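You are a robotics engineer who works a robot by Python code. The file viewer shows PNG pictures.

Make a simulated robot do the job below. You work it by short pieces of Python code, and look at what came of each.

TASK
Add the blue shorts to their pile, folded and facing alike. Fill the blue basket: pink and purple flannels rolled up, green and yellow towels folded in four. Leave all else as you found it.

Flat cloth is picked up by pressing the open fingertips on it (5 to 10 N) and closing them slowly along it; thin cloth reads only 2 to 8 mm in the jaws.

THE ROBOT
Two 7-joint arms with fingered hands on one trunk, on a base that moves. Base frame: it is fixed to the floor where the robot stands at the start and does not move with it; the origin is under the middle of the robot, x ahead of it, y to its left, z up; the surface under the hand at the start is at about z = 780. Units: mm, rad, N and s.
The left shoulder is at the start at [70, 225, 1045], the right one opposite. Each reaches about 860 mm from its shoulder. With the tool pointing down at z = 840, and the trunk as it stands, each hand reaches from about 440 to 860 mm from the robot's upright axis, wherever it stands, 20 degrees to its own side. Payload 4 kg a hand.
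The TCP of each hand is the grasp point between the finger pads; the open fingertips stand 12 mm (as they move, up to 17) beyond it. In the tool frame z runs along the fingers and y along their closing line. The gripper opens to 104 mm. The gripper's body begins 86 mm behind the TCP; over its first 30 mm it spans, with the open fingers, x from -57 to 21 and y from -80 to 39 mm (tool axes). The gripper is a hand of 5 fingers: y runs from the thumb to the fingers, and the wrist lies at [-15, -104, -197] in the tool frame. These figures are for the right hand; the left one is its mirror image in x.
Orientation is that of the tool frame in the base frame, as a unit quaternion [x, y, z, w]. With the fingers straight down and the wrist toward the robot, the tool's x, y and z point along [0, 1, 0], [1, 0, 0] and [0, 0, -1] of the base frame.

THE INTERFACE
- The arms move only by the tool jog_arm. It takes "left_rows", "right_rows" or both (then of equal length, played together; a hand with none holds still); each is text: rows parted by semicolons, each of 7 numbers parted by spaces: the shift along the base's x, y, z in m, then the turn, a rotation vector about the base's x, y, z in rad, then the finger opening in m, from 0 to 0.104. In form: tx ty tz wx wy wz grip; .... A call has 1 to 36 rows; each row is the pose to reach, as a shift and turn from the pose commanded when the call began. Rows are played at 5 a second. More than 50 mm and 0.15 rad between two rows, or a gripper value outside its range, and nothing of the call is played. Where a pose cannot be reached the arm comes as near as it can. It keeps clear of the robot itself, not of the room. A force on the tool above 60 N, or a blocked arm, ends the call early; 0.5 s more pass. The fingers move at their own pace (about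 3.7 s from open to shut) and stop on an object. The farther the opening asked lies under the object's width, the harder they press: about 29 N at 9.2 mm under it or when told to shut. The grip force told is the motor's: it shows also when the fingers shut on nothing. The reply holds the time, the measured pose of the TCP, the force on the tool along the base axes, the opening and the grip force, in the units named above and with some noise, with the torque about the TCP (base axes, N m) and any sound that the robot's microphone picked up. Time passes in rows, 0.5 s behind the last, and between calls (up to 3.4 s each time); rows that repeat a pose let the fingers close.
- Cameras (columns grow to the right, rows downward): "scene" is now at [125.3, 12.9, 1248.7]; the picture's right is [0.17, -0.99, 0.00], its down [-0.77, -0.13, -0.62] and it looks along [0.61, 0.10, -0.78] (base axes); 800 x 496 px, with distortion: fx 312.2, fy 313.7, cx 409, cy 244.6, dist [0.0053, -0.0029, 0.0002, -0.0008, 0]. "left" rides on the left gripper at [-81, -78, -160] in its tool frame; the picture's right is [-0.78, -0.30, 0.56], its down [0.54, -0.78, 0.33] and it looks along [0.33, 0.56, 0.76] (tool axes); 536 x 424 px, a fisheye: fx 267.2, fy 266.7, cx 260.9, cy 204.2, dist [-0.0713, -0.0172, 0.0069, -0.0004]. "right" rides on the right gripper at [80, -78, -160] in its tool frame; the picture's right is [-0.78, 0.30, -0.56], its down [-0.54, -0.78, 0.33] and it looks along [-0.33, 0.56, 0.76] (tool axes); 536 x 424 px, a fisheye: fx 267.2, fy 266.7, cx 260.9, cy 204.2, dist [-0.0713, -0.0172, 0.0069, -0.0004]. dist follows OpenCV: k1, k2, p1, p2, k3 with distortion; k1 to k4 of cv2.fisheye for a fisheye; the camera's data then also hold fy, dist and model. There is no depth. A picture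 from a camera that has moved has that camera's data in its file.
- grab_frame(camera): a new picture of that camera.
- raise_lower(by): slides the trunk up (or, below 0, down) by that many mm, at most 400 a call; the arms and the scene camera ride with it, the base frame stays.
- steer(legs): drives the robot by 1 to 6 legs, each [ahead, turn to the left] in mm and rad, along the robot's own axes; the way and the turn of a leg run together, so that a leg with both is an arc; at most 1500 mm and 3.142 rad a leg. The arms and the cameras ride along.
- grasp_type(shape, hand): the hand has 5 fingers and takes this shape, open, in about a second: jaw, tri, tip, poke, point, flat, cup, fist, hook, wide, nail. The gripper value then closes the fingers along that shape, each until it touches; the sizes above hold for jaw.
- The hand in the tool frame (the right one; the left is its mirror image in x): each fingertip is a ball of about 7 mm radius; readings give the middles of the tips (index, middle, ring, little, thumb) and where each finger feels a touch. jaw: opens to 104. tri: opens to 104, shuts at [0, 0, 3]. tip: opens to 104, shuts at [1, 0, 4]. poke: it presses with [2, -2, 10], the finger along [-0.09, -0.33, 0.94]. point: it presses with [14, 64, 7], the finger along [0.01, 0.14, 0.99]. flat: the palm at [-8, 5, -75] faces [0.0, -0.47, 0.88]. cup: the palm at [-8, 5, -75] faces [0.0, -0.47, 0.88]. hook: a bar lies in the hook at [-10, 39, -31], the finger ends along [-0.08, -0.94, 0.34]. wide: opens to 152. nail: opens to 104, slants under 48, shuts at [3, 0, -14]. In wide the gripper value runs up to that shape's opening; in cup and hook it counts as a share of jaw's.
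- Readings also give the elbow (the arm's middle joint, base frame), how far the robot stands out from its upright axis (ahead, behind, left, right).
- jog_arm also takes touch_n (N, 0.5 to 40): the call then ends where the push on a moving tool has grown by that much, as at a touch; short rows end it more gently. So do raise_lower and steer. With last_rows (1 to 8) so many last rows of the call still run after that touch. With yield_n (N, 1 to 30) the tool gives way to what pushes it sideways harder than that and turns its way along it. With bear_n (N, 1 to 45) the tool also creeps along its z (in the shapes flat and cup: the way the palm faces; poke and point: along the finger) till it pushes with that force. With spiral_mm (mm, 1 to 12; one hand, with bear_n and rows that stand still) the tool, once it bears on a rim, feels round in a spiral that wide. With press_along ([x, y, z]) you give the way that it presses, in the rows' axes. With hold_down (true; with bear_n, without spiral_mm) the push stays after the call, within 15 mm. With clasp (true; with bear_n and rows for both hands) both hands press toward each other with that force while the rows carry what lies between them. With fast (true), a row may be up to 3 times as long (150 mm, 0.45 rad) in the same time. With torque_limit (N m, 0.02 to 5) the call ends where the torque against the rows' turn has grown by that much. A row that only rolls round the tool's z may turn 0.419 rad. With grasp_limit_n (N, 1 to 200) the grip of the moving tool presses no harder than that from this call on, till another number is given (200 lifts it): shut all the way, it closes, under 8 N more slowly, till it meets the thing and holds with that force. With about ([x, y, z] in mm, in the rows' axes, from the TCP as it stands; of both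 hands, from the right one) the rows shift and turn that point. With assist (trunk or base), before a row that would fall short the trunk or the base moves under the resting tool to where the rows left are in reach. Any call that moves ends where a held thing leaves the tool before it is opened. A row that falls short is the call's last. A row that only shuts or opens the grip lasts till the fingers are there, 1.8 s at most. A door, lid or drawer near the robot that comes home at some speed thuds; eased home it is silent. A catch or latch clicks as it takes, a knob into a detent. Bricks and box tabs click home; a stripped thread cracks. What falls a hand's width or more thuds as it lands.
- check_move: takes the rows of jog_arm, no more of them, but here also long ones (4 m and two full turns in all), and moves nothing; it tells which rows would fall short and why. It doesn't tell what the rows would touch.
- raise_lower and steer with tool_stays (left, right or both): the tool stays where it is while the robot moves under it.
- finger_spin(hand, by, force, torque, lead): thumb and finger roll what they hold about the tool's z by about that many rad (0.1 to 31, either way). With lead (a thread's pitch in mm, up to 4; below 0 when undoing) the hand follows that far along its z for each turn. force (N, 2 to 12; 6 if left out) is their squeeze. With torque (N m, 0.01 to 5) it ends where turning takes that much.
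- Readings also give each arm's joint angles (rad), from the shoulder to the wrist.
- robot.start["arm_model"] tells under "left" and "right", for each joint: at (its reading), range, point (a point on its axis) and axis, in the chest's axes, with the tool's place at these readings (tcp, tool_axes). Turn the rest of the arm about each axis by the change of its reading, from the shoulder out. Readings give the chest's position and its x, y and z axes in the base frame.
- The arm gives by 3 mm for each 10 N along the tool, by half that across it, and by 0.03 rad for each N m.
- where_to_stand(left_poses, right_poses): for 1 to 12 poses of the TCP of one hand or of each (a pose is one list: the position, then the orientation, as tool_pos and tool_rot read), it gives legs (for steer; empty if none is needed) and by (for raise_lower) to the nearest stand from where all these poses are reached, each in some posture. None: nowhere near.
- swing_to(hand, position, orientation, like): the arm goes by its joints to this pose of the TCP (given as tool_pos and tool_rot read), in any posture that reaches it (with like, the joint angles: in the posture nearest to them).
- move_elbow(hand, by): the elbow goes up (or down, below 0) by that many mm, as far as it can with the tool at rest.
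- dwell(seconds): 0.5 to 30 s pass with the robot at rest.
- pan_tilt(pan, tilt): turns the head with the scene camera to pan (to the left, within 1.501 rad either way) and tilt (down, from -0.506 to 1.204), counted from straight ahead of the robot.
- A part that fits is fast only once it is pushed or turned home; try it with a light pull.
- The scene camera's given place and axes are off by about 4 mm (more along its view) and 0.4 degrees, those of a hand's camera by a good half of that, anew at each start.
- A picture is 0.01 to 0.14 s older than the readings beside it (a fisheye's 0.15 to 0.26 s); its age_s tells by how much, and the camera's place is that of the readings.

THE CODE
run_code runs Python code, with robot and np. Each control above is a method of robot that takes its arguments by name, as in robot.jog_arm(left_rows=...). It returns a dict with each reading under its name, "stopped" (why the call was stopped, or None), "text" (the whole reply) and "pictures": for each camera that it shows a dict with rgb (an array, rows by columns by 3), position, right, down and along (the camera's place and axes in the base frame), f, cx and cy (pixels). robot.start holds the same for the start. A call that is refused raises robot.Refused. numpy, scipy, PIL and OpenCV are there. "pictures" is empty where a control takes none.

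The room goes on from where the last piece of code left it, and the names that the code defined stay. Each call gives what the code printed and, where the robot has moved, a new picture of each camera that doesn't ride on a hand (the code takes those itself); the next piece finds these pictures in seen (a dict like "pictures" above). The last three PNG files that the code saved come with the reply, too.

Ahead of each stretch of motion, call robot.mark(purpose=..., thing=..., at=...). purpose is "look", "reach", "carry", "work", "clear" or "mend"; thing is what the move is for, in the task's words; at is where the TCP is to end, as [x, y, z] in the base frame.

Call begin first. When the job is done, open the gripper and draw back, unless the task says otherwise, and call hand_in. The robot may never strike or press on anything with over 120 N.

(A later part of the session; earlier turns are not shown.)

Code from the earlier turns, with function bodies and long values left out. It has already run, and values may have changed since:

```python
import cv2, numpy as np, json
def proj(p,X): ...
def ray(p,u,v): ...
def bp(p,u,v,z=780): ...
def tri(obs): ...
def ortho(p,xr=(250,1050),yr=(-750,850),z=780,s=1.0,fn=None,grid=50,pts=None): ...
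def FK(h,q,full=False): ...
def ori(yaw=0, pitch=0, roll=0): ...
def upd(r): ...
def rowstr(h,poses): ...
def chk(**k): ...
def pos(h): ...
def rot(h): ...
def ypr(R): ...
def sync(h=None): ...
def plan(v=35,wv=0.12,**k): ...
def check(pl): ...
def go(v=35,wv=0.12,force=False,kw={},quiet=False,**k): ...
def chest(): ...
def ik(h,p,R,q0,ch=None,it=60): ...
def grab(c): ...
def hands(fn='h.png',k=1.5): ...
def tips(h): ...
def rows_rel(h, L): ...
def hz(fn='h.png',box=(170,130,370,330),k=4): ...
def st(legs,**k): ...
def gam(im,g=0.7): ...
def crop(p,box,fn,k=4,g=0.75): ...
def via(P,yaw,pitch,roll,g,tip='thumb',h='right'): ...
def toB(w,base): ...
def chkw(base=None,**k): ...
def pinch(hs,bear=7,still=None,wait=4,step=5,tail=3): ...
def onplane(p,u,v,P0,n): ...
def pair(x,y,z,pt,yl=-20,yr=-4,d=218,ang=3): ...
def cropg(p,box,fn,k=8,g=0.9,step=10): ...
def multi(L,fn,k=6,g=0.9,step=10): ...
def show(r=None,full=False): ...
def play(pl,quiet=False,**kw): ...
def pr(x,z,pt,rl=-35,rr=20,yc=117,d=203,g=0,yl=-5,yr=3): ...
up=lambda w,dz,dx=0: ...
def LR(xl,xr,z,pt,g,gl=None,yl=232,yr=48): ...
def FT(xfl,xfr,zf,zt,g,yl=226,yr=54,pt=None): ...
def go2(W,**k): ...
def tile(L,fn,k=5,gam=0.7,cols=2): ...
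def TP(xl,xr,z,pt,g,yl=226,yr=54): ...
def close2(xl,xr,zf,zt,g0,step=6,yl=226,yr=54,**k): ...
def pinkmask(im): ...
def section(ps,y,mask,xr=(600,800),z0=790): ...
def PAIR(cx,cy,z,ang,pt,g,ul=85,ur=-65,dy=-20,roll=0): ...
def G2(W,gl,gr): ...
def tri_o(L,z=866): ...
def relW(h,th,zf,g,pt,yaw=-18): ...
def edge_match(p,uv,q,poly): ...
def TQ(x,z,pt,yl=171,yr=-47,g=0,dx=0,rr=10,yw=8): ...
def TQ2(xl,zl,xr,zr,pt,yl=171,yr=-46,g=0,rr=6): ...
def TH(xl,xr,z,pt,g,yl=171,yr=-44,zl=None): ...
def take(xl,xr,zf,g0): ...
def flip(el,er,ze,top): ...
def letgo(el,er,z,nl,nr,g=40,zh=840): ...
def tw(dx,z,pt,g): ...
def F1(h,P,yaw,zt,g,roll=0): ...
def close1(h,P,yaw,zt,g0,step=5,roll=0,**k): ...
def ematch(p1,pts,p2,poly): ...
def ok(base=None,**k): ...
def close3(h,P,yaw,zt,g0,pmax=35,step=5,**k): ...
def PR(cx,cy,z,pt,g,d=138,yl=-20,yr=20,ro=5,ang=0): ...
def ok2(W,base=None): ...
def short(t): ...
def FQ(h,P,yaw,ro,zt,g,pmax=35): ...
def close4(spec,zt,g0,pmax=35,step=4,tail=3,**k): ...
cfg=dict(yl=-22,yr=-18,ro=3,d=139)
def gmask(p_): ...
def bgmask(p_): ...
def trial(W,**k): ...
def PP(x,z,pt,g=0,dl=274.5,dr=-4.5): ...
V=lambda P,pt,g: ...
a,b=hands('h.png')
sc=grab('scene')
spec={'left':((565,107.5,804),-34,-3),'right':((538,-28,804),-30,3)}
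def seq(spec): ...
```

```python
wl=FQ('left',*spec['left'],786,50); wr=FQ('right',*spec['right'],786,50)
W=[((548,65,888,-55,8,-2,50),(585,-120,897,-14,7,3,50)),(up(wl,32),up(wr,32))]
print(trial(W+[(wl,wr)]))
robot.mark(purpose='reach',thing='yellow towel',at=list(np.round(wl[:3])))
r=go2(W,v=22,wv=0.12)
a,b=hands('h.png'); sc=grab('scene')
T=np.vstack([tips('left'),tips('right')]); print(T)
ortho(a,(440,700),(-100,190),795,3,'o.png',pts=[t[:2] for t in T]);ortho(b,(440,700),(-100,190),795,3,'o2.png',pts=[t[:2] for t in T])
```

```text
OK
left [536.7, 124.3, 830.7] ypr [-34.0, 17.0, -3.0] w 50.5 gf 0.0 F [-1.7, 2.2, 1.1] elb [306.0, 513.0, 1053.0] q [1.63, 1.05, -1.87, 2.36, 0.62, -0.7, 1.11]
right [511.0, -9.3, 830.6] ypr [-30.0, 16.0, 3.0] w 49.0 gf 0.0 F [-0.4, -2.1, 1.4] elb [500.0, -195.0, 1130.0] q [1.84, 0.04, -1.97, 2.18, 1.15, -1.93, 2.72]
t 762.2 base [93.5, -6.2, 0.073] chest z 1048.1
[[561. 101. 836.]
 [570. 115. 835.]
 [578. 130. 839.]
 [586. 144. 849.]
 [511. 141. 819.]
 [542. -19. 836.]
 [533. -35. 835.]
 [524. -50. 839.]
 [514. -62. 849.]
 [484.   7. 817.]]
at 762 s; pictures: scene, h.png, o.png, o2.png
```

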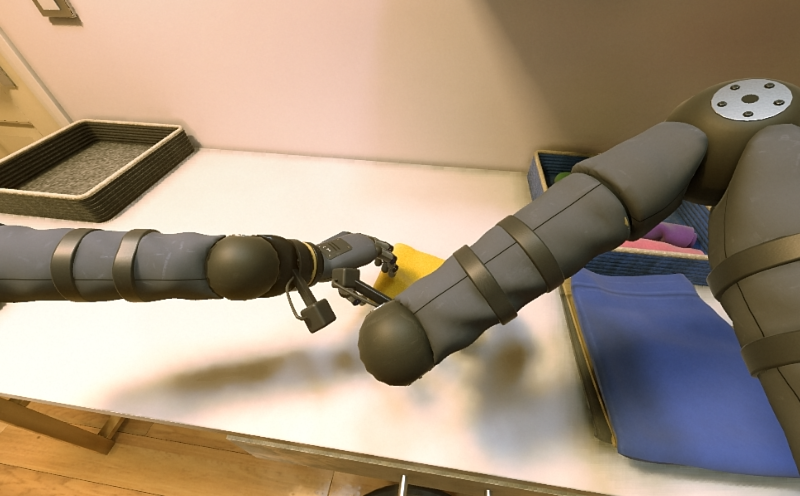

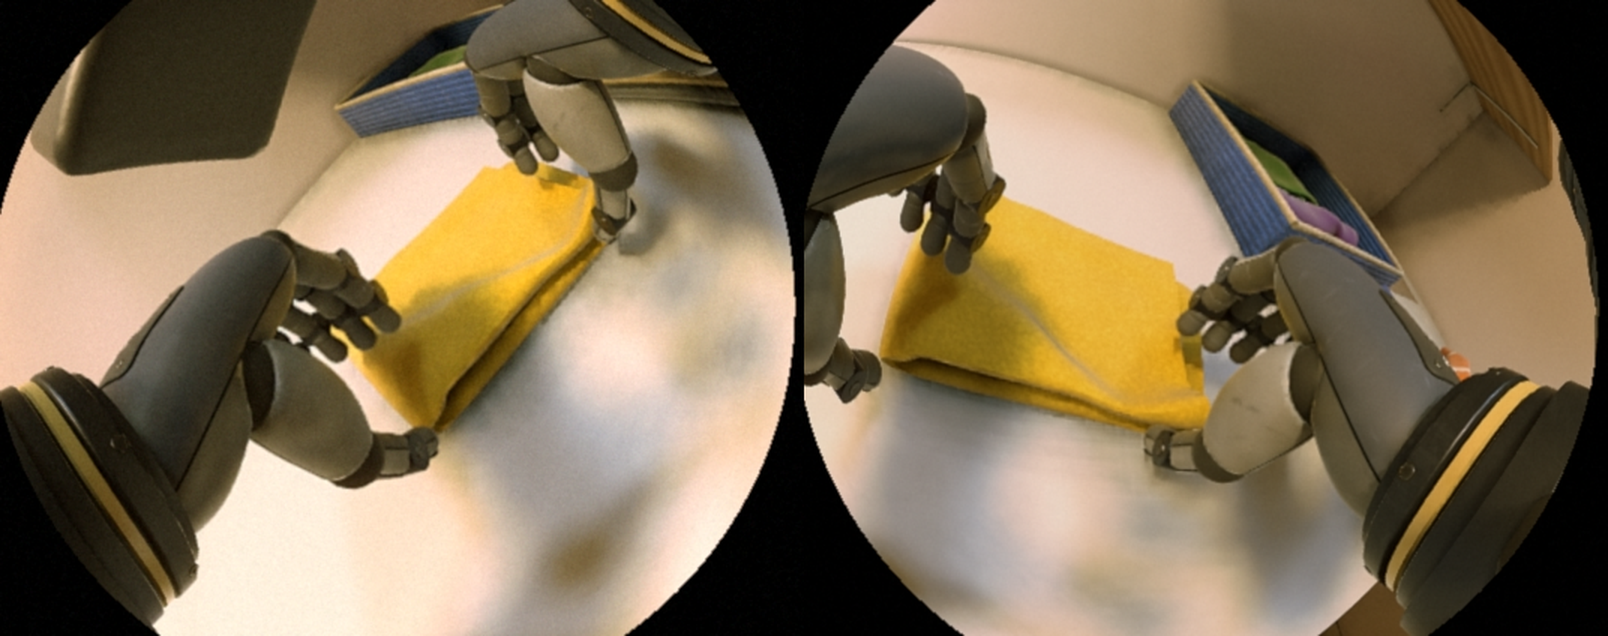

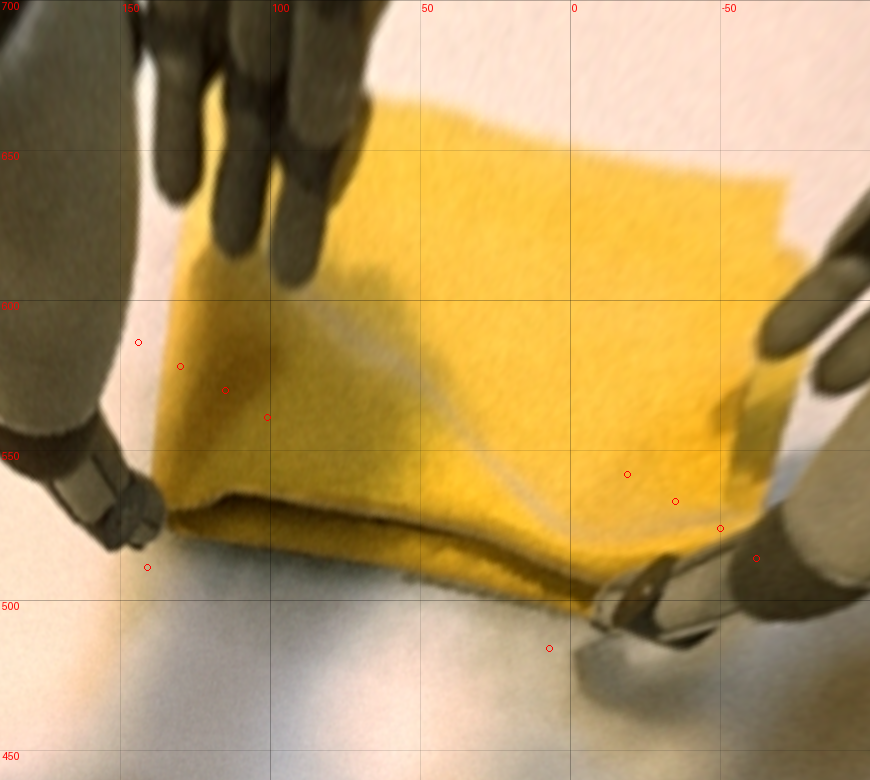

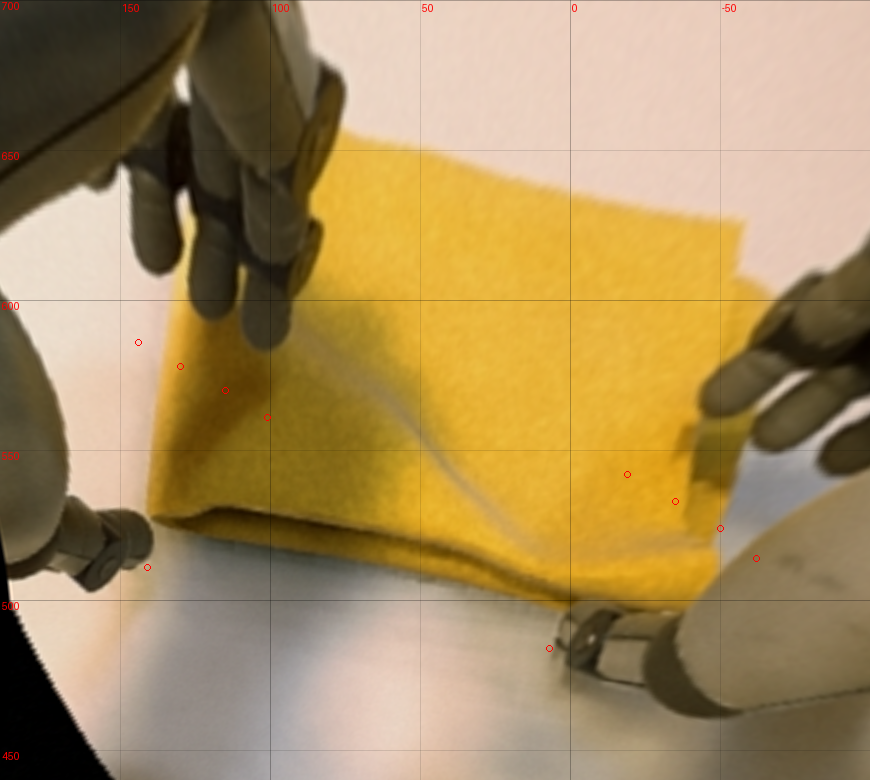

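```python
spec={'left':((565,100.5,804),-34,-3),'right':((539,-31,804),-30,3)}
wl=FQ('left',*spec['left'],786,50); wr=FQ('right',*spec['right'],786,50)
r=go2([(wl,wr)],v=9)
if not r['stopped']: r=close4(spec,786,50,step=4.5,grasp_limit_n=20)
a,b=hands('h.png')
```

```text
> left_touch: [-, -, -, -, [-2.9, -36.2, 11.8]]
  > right_touch: [-, -, -, -, [4.3, -36.4, 12.2]]
left [537.3, 115.8, 801.5] ypr [-34.0, 16.0, -3.0] w 50.5 gf 0.1 F [-0.5, 2.6, 5.8] elb [317.0, 506.0, 1032.0] q [1.52, 1.01, -1.86, 2.33, 0.48, -0.71, 1.17]
right [511.9, -13.1, 801.0] ypr [-30.0, 16.0, 3.0] w 48.7 gf 0.1 F [-0.3, -0.1, 7.1] elb [504.0, -193.0, 1110.0] q [1.78, 0.03, -2.04, 2.16, 1.08, -1.91, 2.75]
t 763.4 base [93.5, -6.2, 0.073] chest z 1048.4
left [554.2, 105.2, 800.3] ypr [-34.0, 35.0, -3.0] w 9.6 gf 19.8 F [-2.3, 1.0, 1.2] elb [283.0, 515.0, 970.0] q [1.12, 1.07, -1.64, 2.31, -0.18, -0.56, 1.47]
right [531.4, -23.4, 800.8] ypr [-29.0, 35.0, 2.0] w 10.5 gf 19.9 F [0.6, -0.5, -0.1] elb [485.0, -118.0, 1122.0] q [1.84, -0.21, -2.26, 2.09, 1.09, -2.01, 2.92]
t 766.8 base [93.5, -6.2, 0.073] chest z 1047.9
at 767 s; pictures: scene, h.png
```

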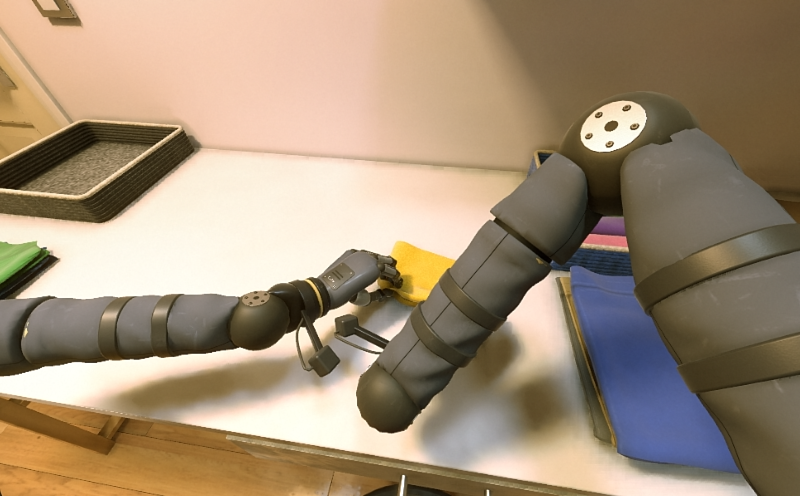

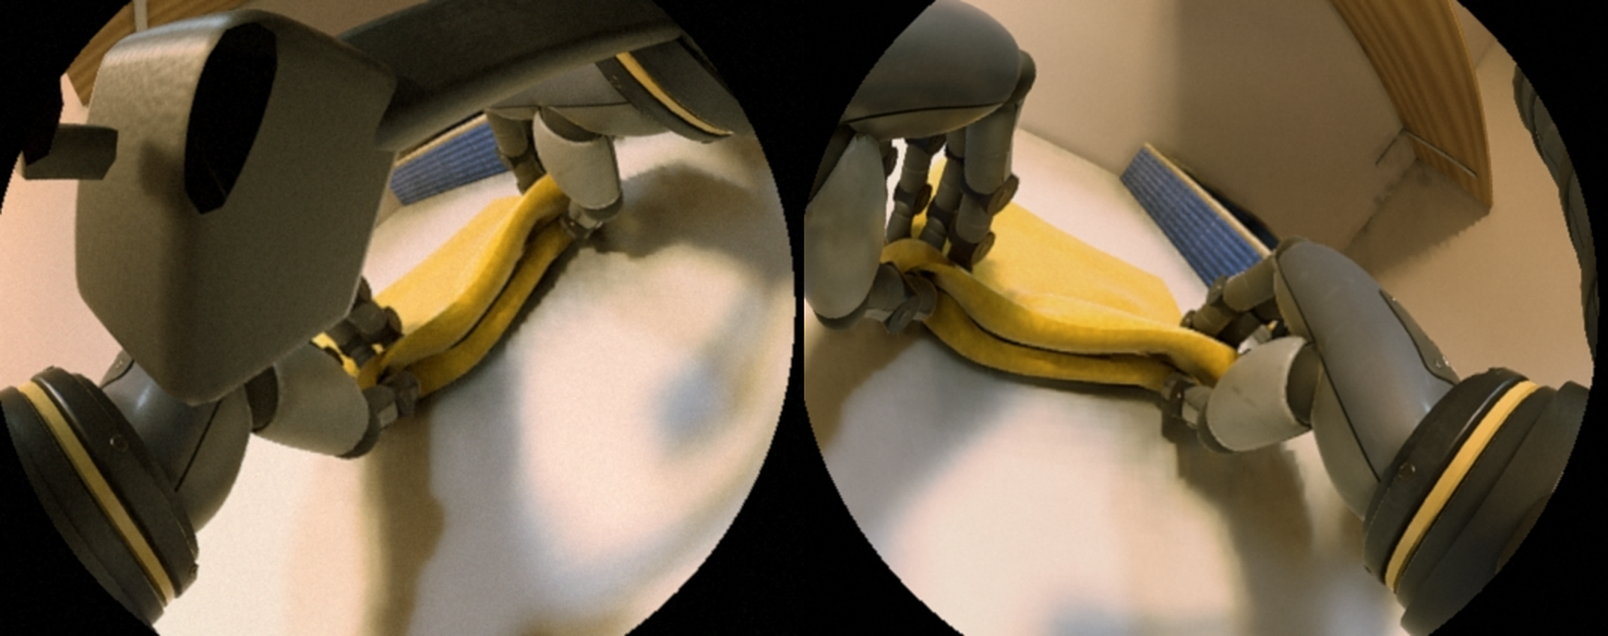

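```python
robot.mark(purpose='carry',thing='yellow towel',at=[595,100,872])
c1=dict(yl=-23,yr=-19,ro=3)
W=[PR(546,40.5,825,33,0,ang=-10,d=132,**c1),PR(580,35,868,28,0,ang=-9,d=135,**c1)]
print(trial(W))
r=go2(W,v=[9,14])
a,b=hands('h.png')
```

```text
OK
left [591.0, 100.6, 867.4] ypr [-32.0, 28.0, -3.0] w 8.4 gf 19.8 F [-1.8, -1.6, -0.1] elb [326.0, 501.0, 1038.0] q [1.54, 0.98, -1.74, 2.27, 0.39, -0.67, 1.27]
right [570.3, -32.2, 867.9] ypr [-28.0, 28.0, 3.0] w 6.8 gf 19.7 F [-0.8, 0.6, -1.0] elb [486.0, -202.0, 1173.0] q [1.99, 0.05, -2.1, 2.15, 1.05, -1.9, 2.63]
t 768.7 base [93.5, -6.2, 0.073] chest z 1047.8
at 769 s; pictures: scene, h.png
```

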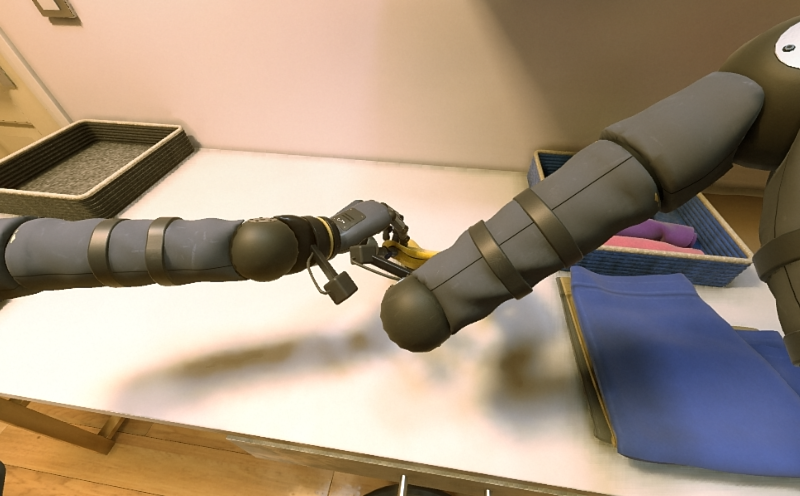

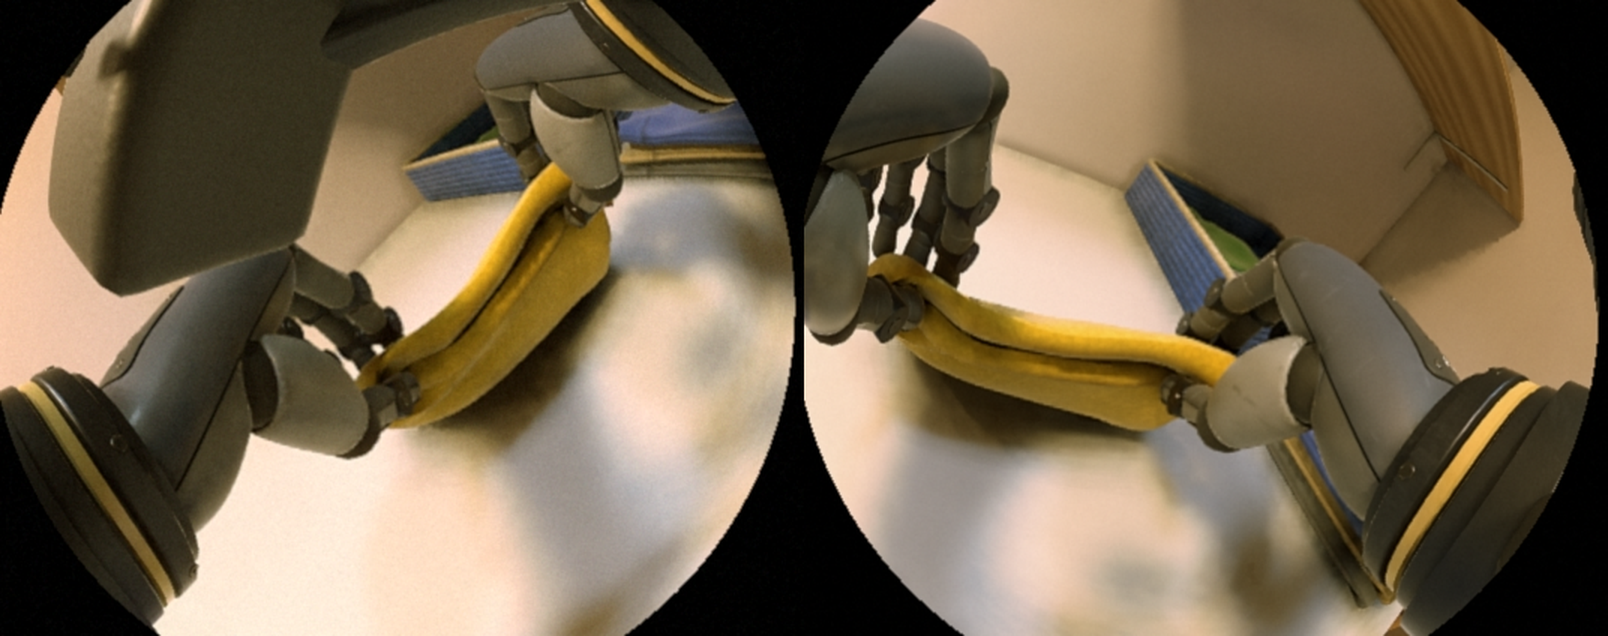

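```python
robot.mark(purpose='carry',thing='yellow towel',at=[755,115,992])
W=[PR(640,32,930,24,0,ang=-6,d=136,**c1),PR(752,48,992,22,0,ang=4,d=136,**c1)]
print(trial(W))
r=go2(W,v=[16,22])
a,b=hands('h.png'); sc=grab('scene')
ortho(sc,(640,1020),(-540,-150),812,3,'o.png')
```

```text
OK
left [748.0, 115.9, 991.9] ypr [-19.0, 22.0, -3.0] w 7.8 gf 20.1 F [-0.5, -0.6, -1.3] elb [391.0, 431.0, 1131.0] q [1.9, 0.66, -1.76, 1.68, 1.12, -0.73, 0.92]
right [756.8, -19.2, 992.8] ypr [-15.0, 22.0, 3.0] w 6.2 gf 20.3 F [-0.9, 1.3, -1.0] elb [466.0, -277.0, 1205.0] q [2.11, 0.28, -2.01, 1.61, 1.03, -1.33, 1.78]
t 771.7 base [93.5, -6.2, 0.073] chest z 1047.3
at 773 s; pictures: scene, h.png, o.png
```

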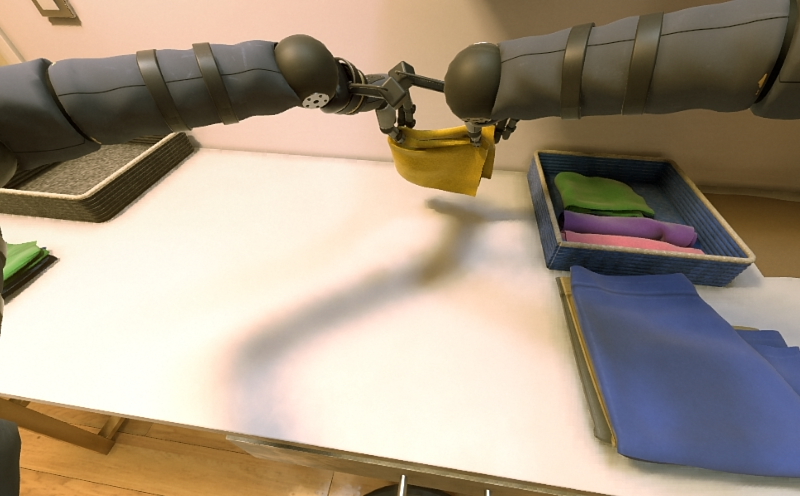

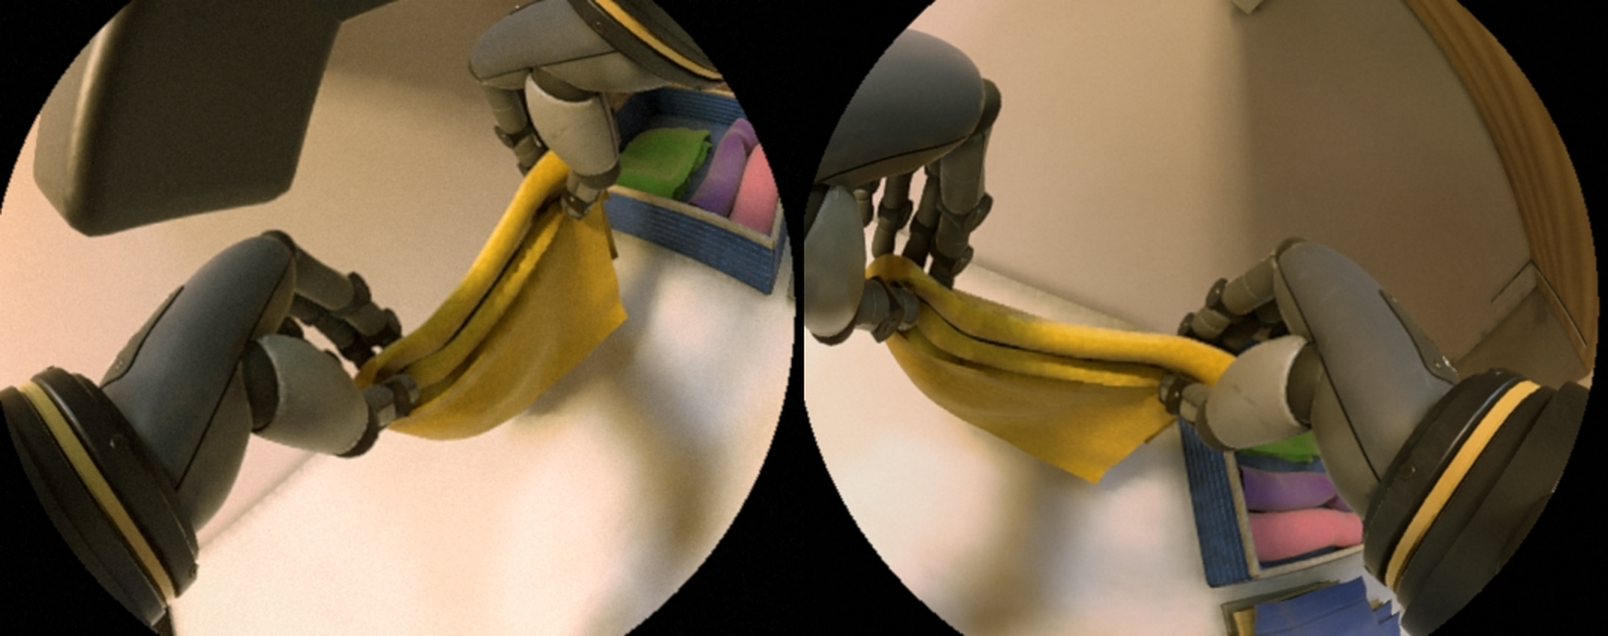

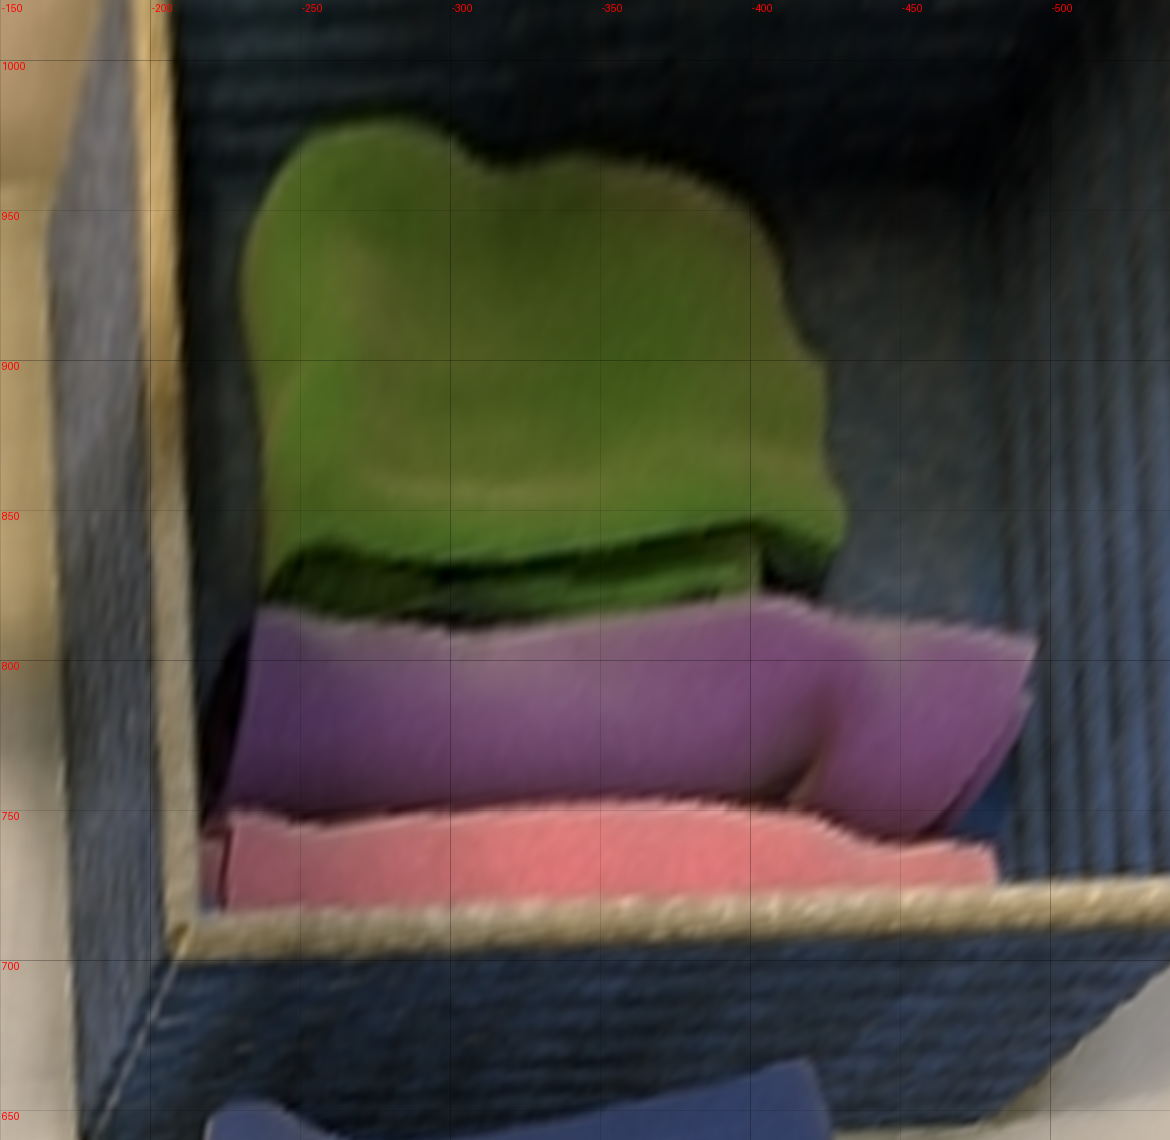

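```python
multi([(sc,(380,115,510,205))],'c3.png',10,0.8)
print(tri([(sc,476,195),(a,417,212),(b,194,322)]))
eA=[(258,283),(290,293),(330,283),(370,253),(417,212)]; eB=[(60,230),(80,258),(120,285),(160,305),(194,322)]
ematch(sc,[(405,180),(425,187),(450,191)],b,eB); ematch(sc,[(405,180),(425,187),(450,191)],a,eA)
base=(93.5,-6.2,-0.256)
c2=dict(yl=-22,yr=-18,ro=3,d=136)
print(ok2([PR(850,-270,1000,34,0,ang=-6,**c2),PR(920,-323,975,42,0,**c2),PR(936,-323,950,45,0,**c2),PR(930,-323,925,43,0,**c2),PR(893,-323,878,34,0,**c2),PR(855,-323,838,23,0,**c2)],base))
```

```text
(array([747.4, -27.5, 875.6]), [[-3.3, 0.7], [4.0, 2.3], [5.8, -5.3]])
(405, 180) [777.2 116.6 876.1] 0.3 [ 75. 251.]
(425, 187) [764.8  72.3 872.1] 0.6 [109. 278.]
(450, 191) [748.1  18.7 880.9] 0.3 [160. 305.]
(405, 180) [802.5 121.9 858.4] 0.4 [309. 288.]
(425, 187) [782.5  74.1 859.4] 0.4 [347. 270.]
(450, 191) [769.8  19.2 865. ] 0.1 [385. 240.]
OK
at 774 s; pictures: scene, c3.png
```

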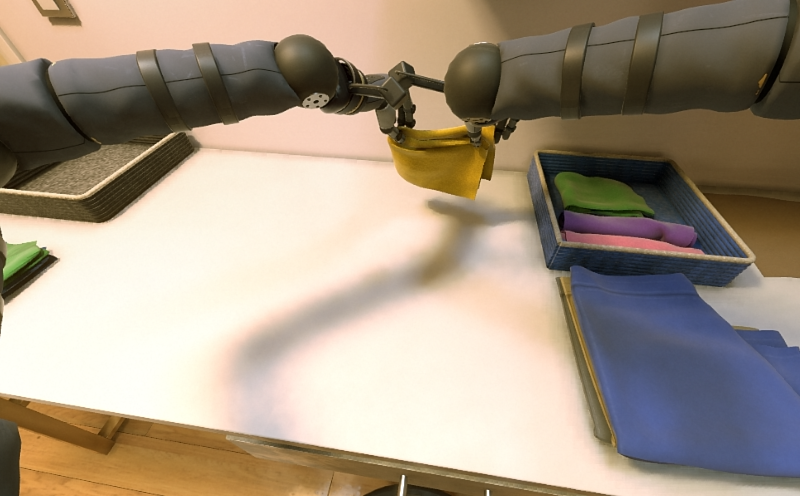

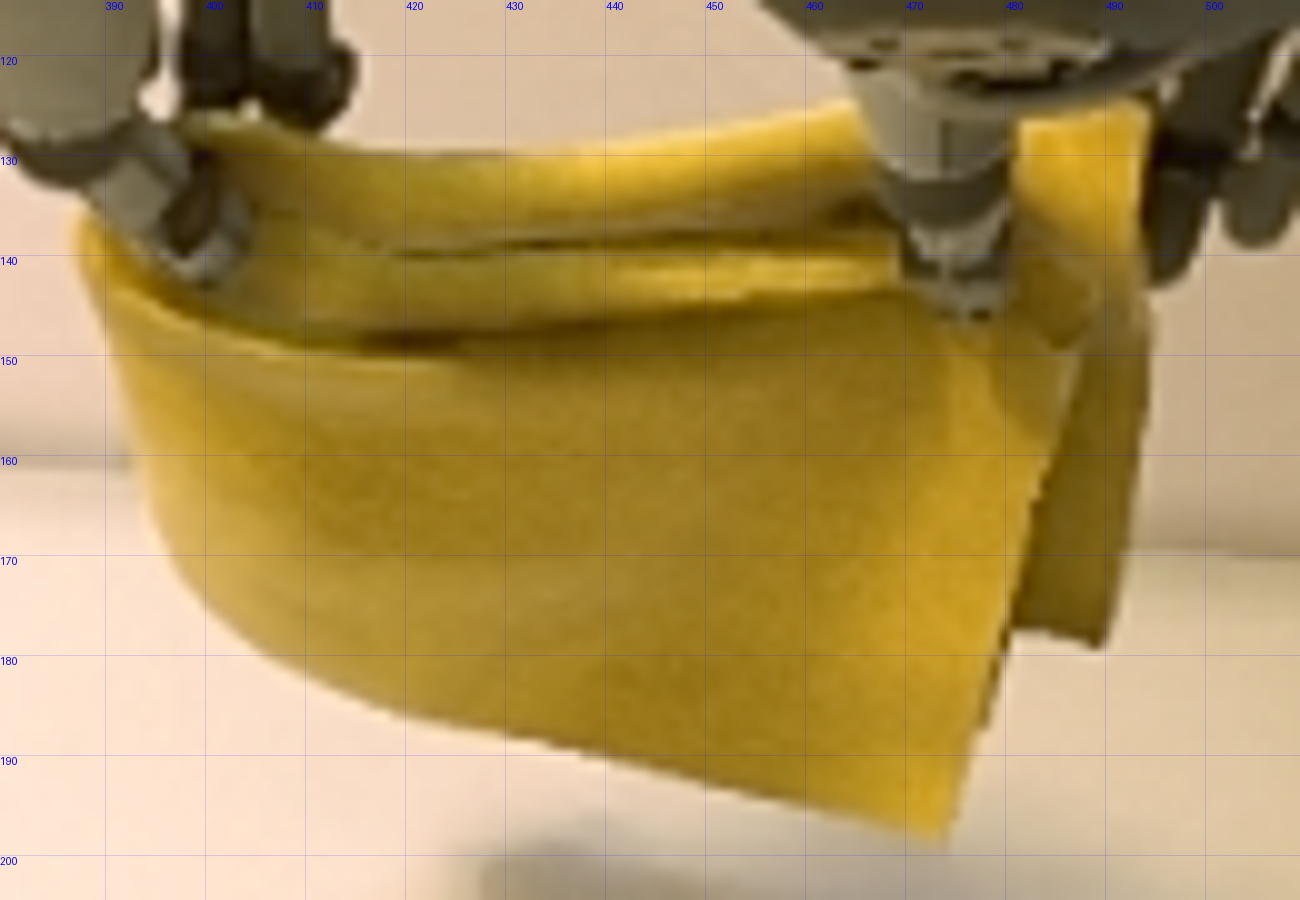

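```python
robot.mark(purpose='carry',thing='yellow towel',at=[938,-255,965])
r=st([[0,-0.329]])
print(pos('left'),pos('right'))
W=[PR(850,-265,1003,34,0,ang=-6,**c2),PR(922,-320,985,42,0,**c2),PR(940,-323,962,44,0,**c2)]
t=trial(W); print(t)
if t=='OK' and not r['stopped']:
    r=go2(W,v=[24,20,10],wv=0.1)
a,b=hands('h.png'); sc=grab('scene')
```

```text
left [752.3, -101.4, 991.7] ypr [-38.0, 22.0, -3.0] w 7.8 gf 19.7 F [0.0, -0.6, 0.8] elb [516.0, 312.0, 1131.0] q [1.9, 0.67, -1.76, 1.69, 1.1, -0.73, 0.93]
right [716.4, -232.3, 991.5] ypr [-34.0, 22.0, 3.0] w 6.2 gf 19.7 F [0.8, 0.2, -0.2] elb [359.0, -383.0, 1208.0] q [2.11, 0.28, -2.02, 1.62, 1.03, -1.32, 1.79]
t 776.0 base [94.6, -4.3, -0.253] chest z 1048.5
[ 752.3 -101.4  991.7] [ 716.4 -232.3  991.5]
OK
left [940.2, -255.0, 962.4] ypr [-22.0, 44.0, -3.0] w 6.2 gf 20.3 F [-1.8, 0.4, -0.4] elb [512.0, 43.0, 1043.0] q [1.56, -0.16, -1.67, 0.34, 0.44, -0.34, 1.29]
right [940.3, -390.3, 962.0] ypr [-18.0, 44.0, 3.0] w 5.3 gf 19.7 F [0.5, -0.5, 0.1] elb [422.0, -336.0, 1060.0] q [1.63, 0.09, -2.05, 0.41, 0.59, -0.29, 1.52]
t 779.8 base [94.6, -4.3, -0.253] chest z 1048.4
at 781 s; pictures: scene, h.png
```

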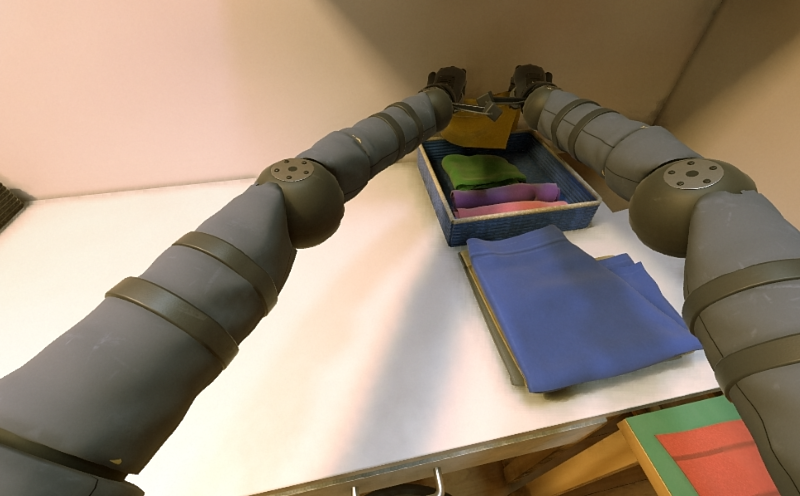

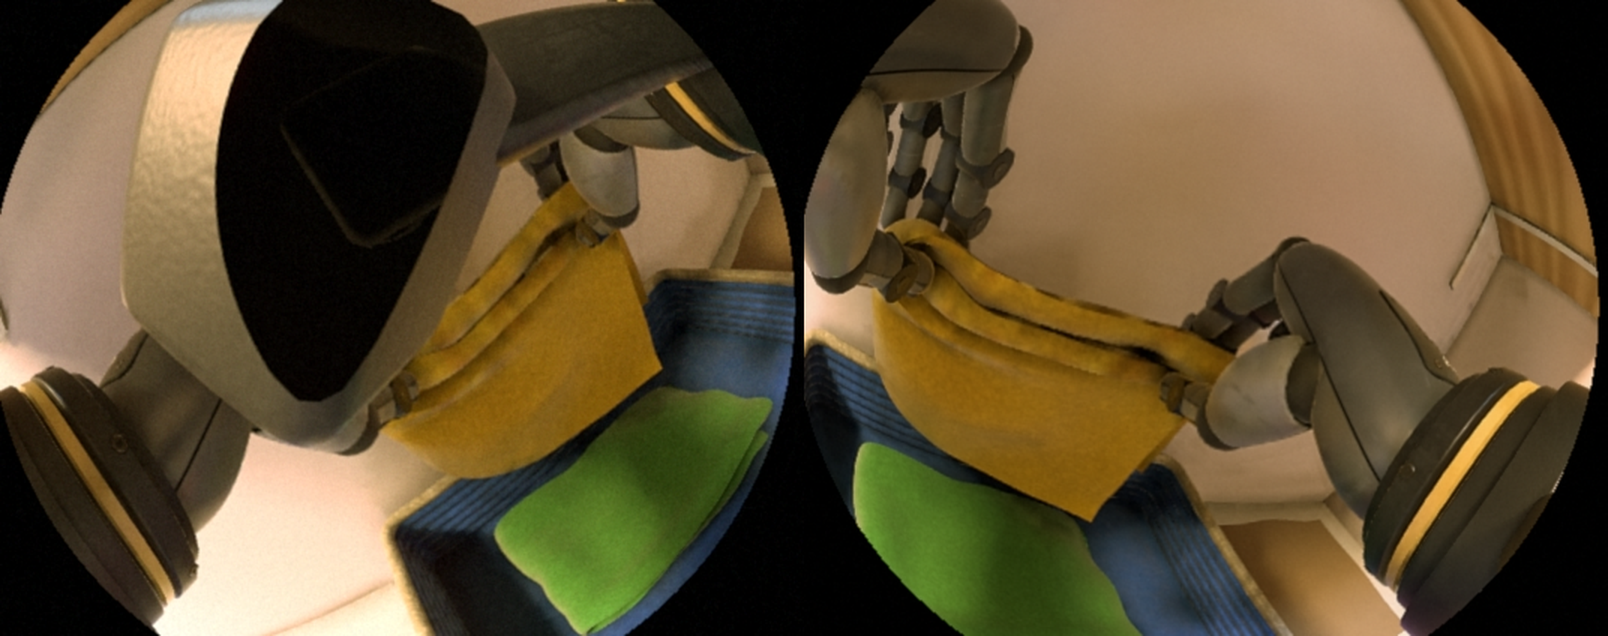

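```python
multi([(sc,(420,100,560,200))],'c3.png',10,0.6)
multi([(a,(240,200,530,424))],'c.png',5,0.6);multi([(b,(0,190,290,424))],'c2.png',5,0.6)
```

```text
at 781 s; pictures: c3.png, c.png, c2.png
```

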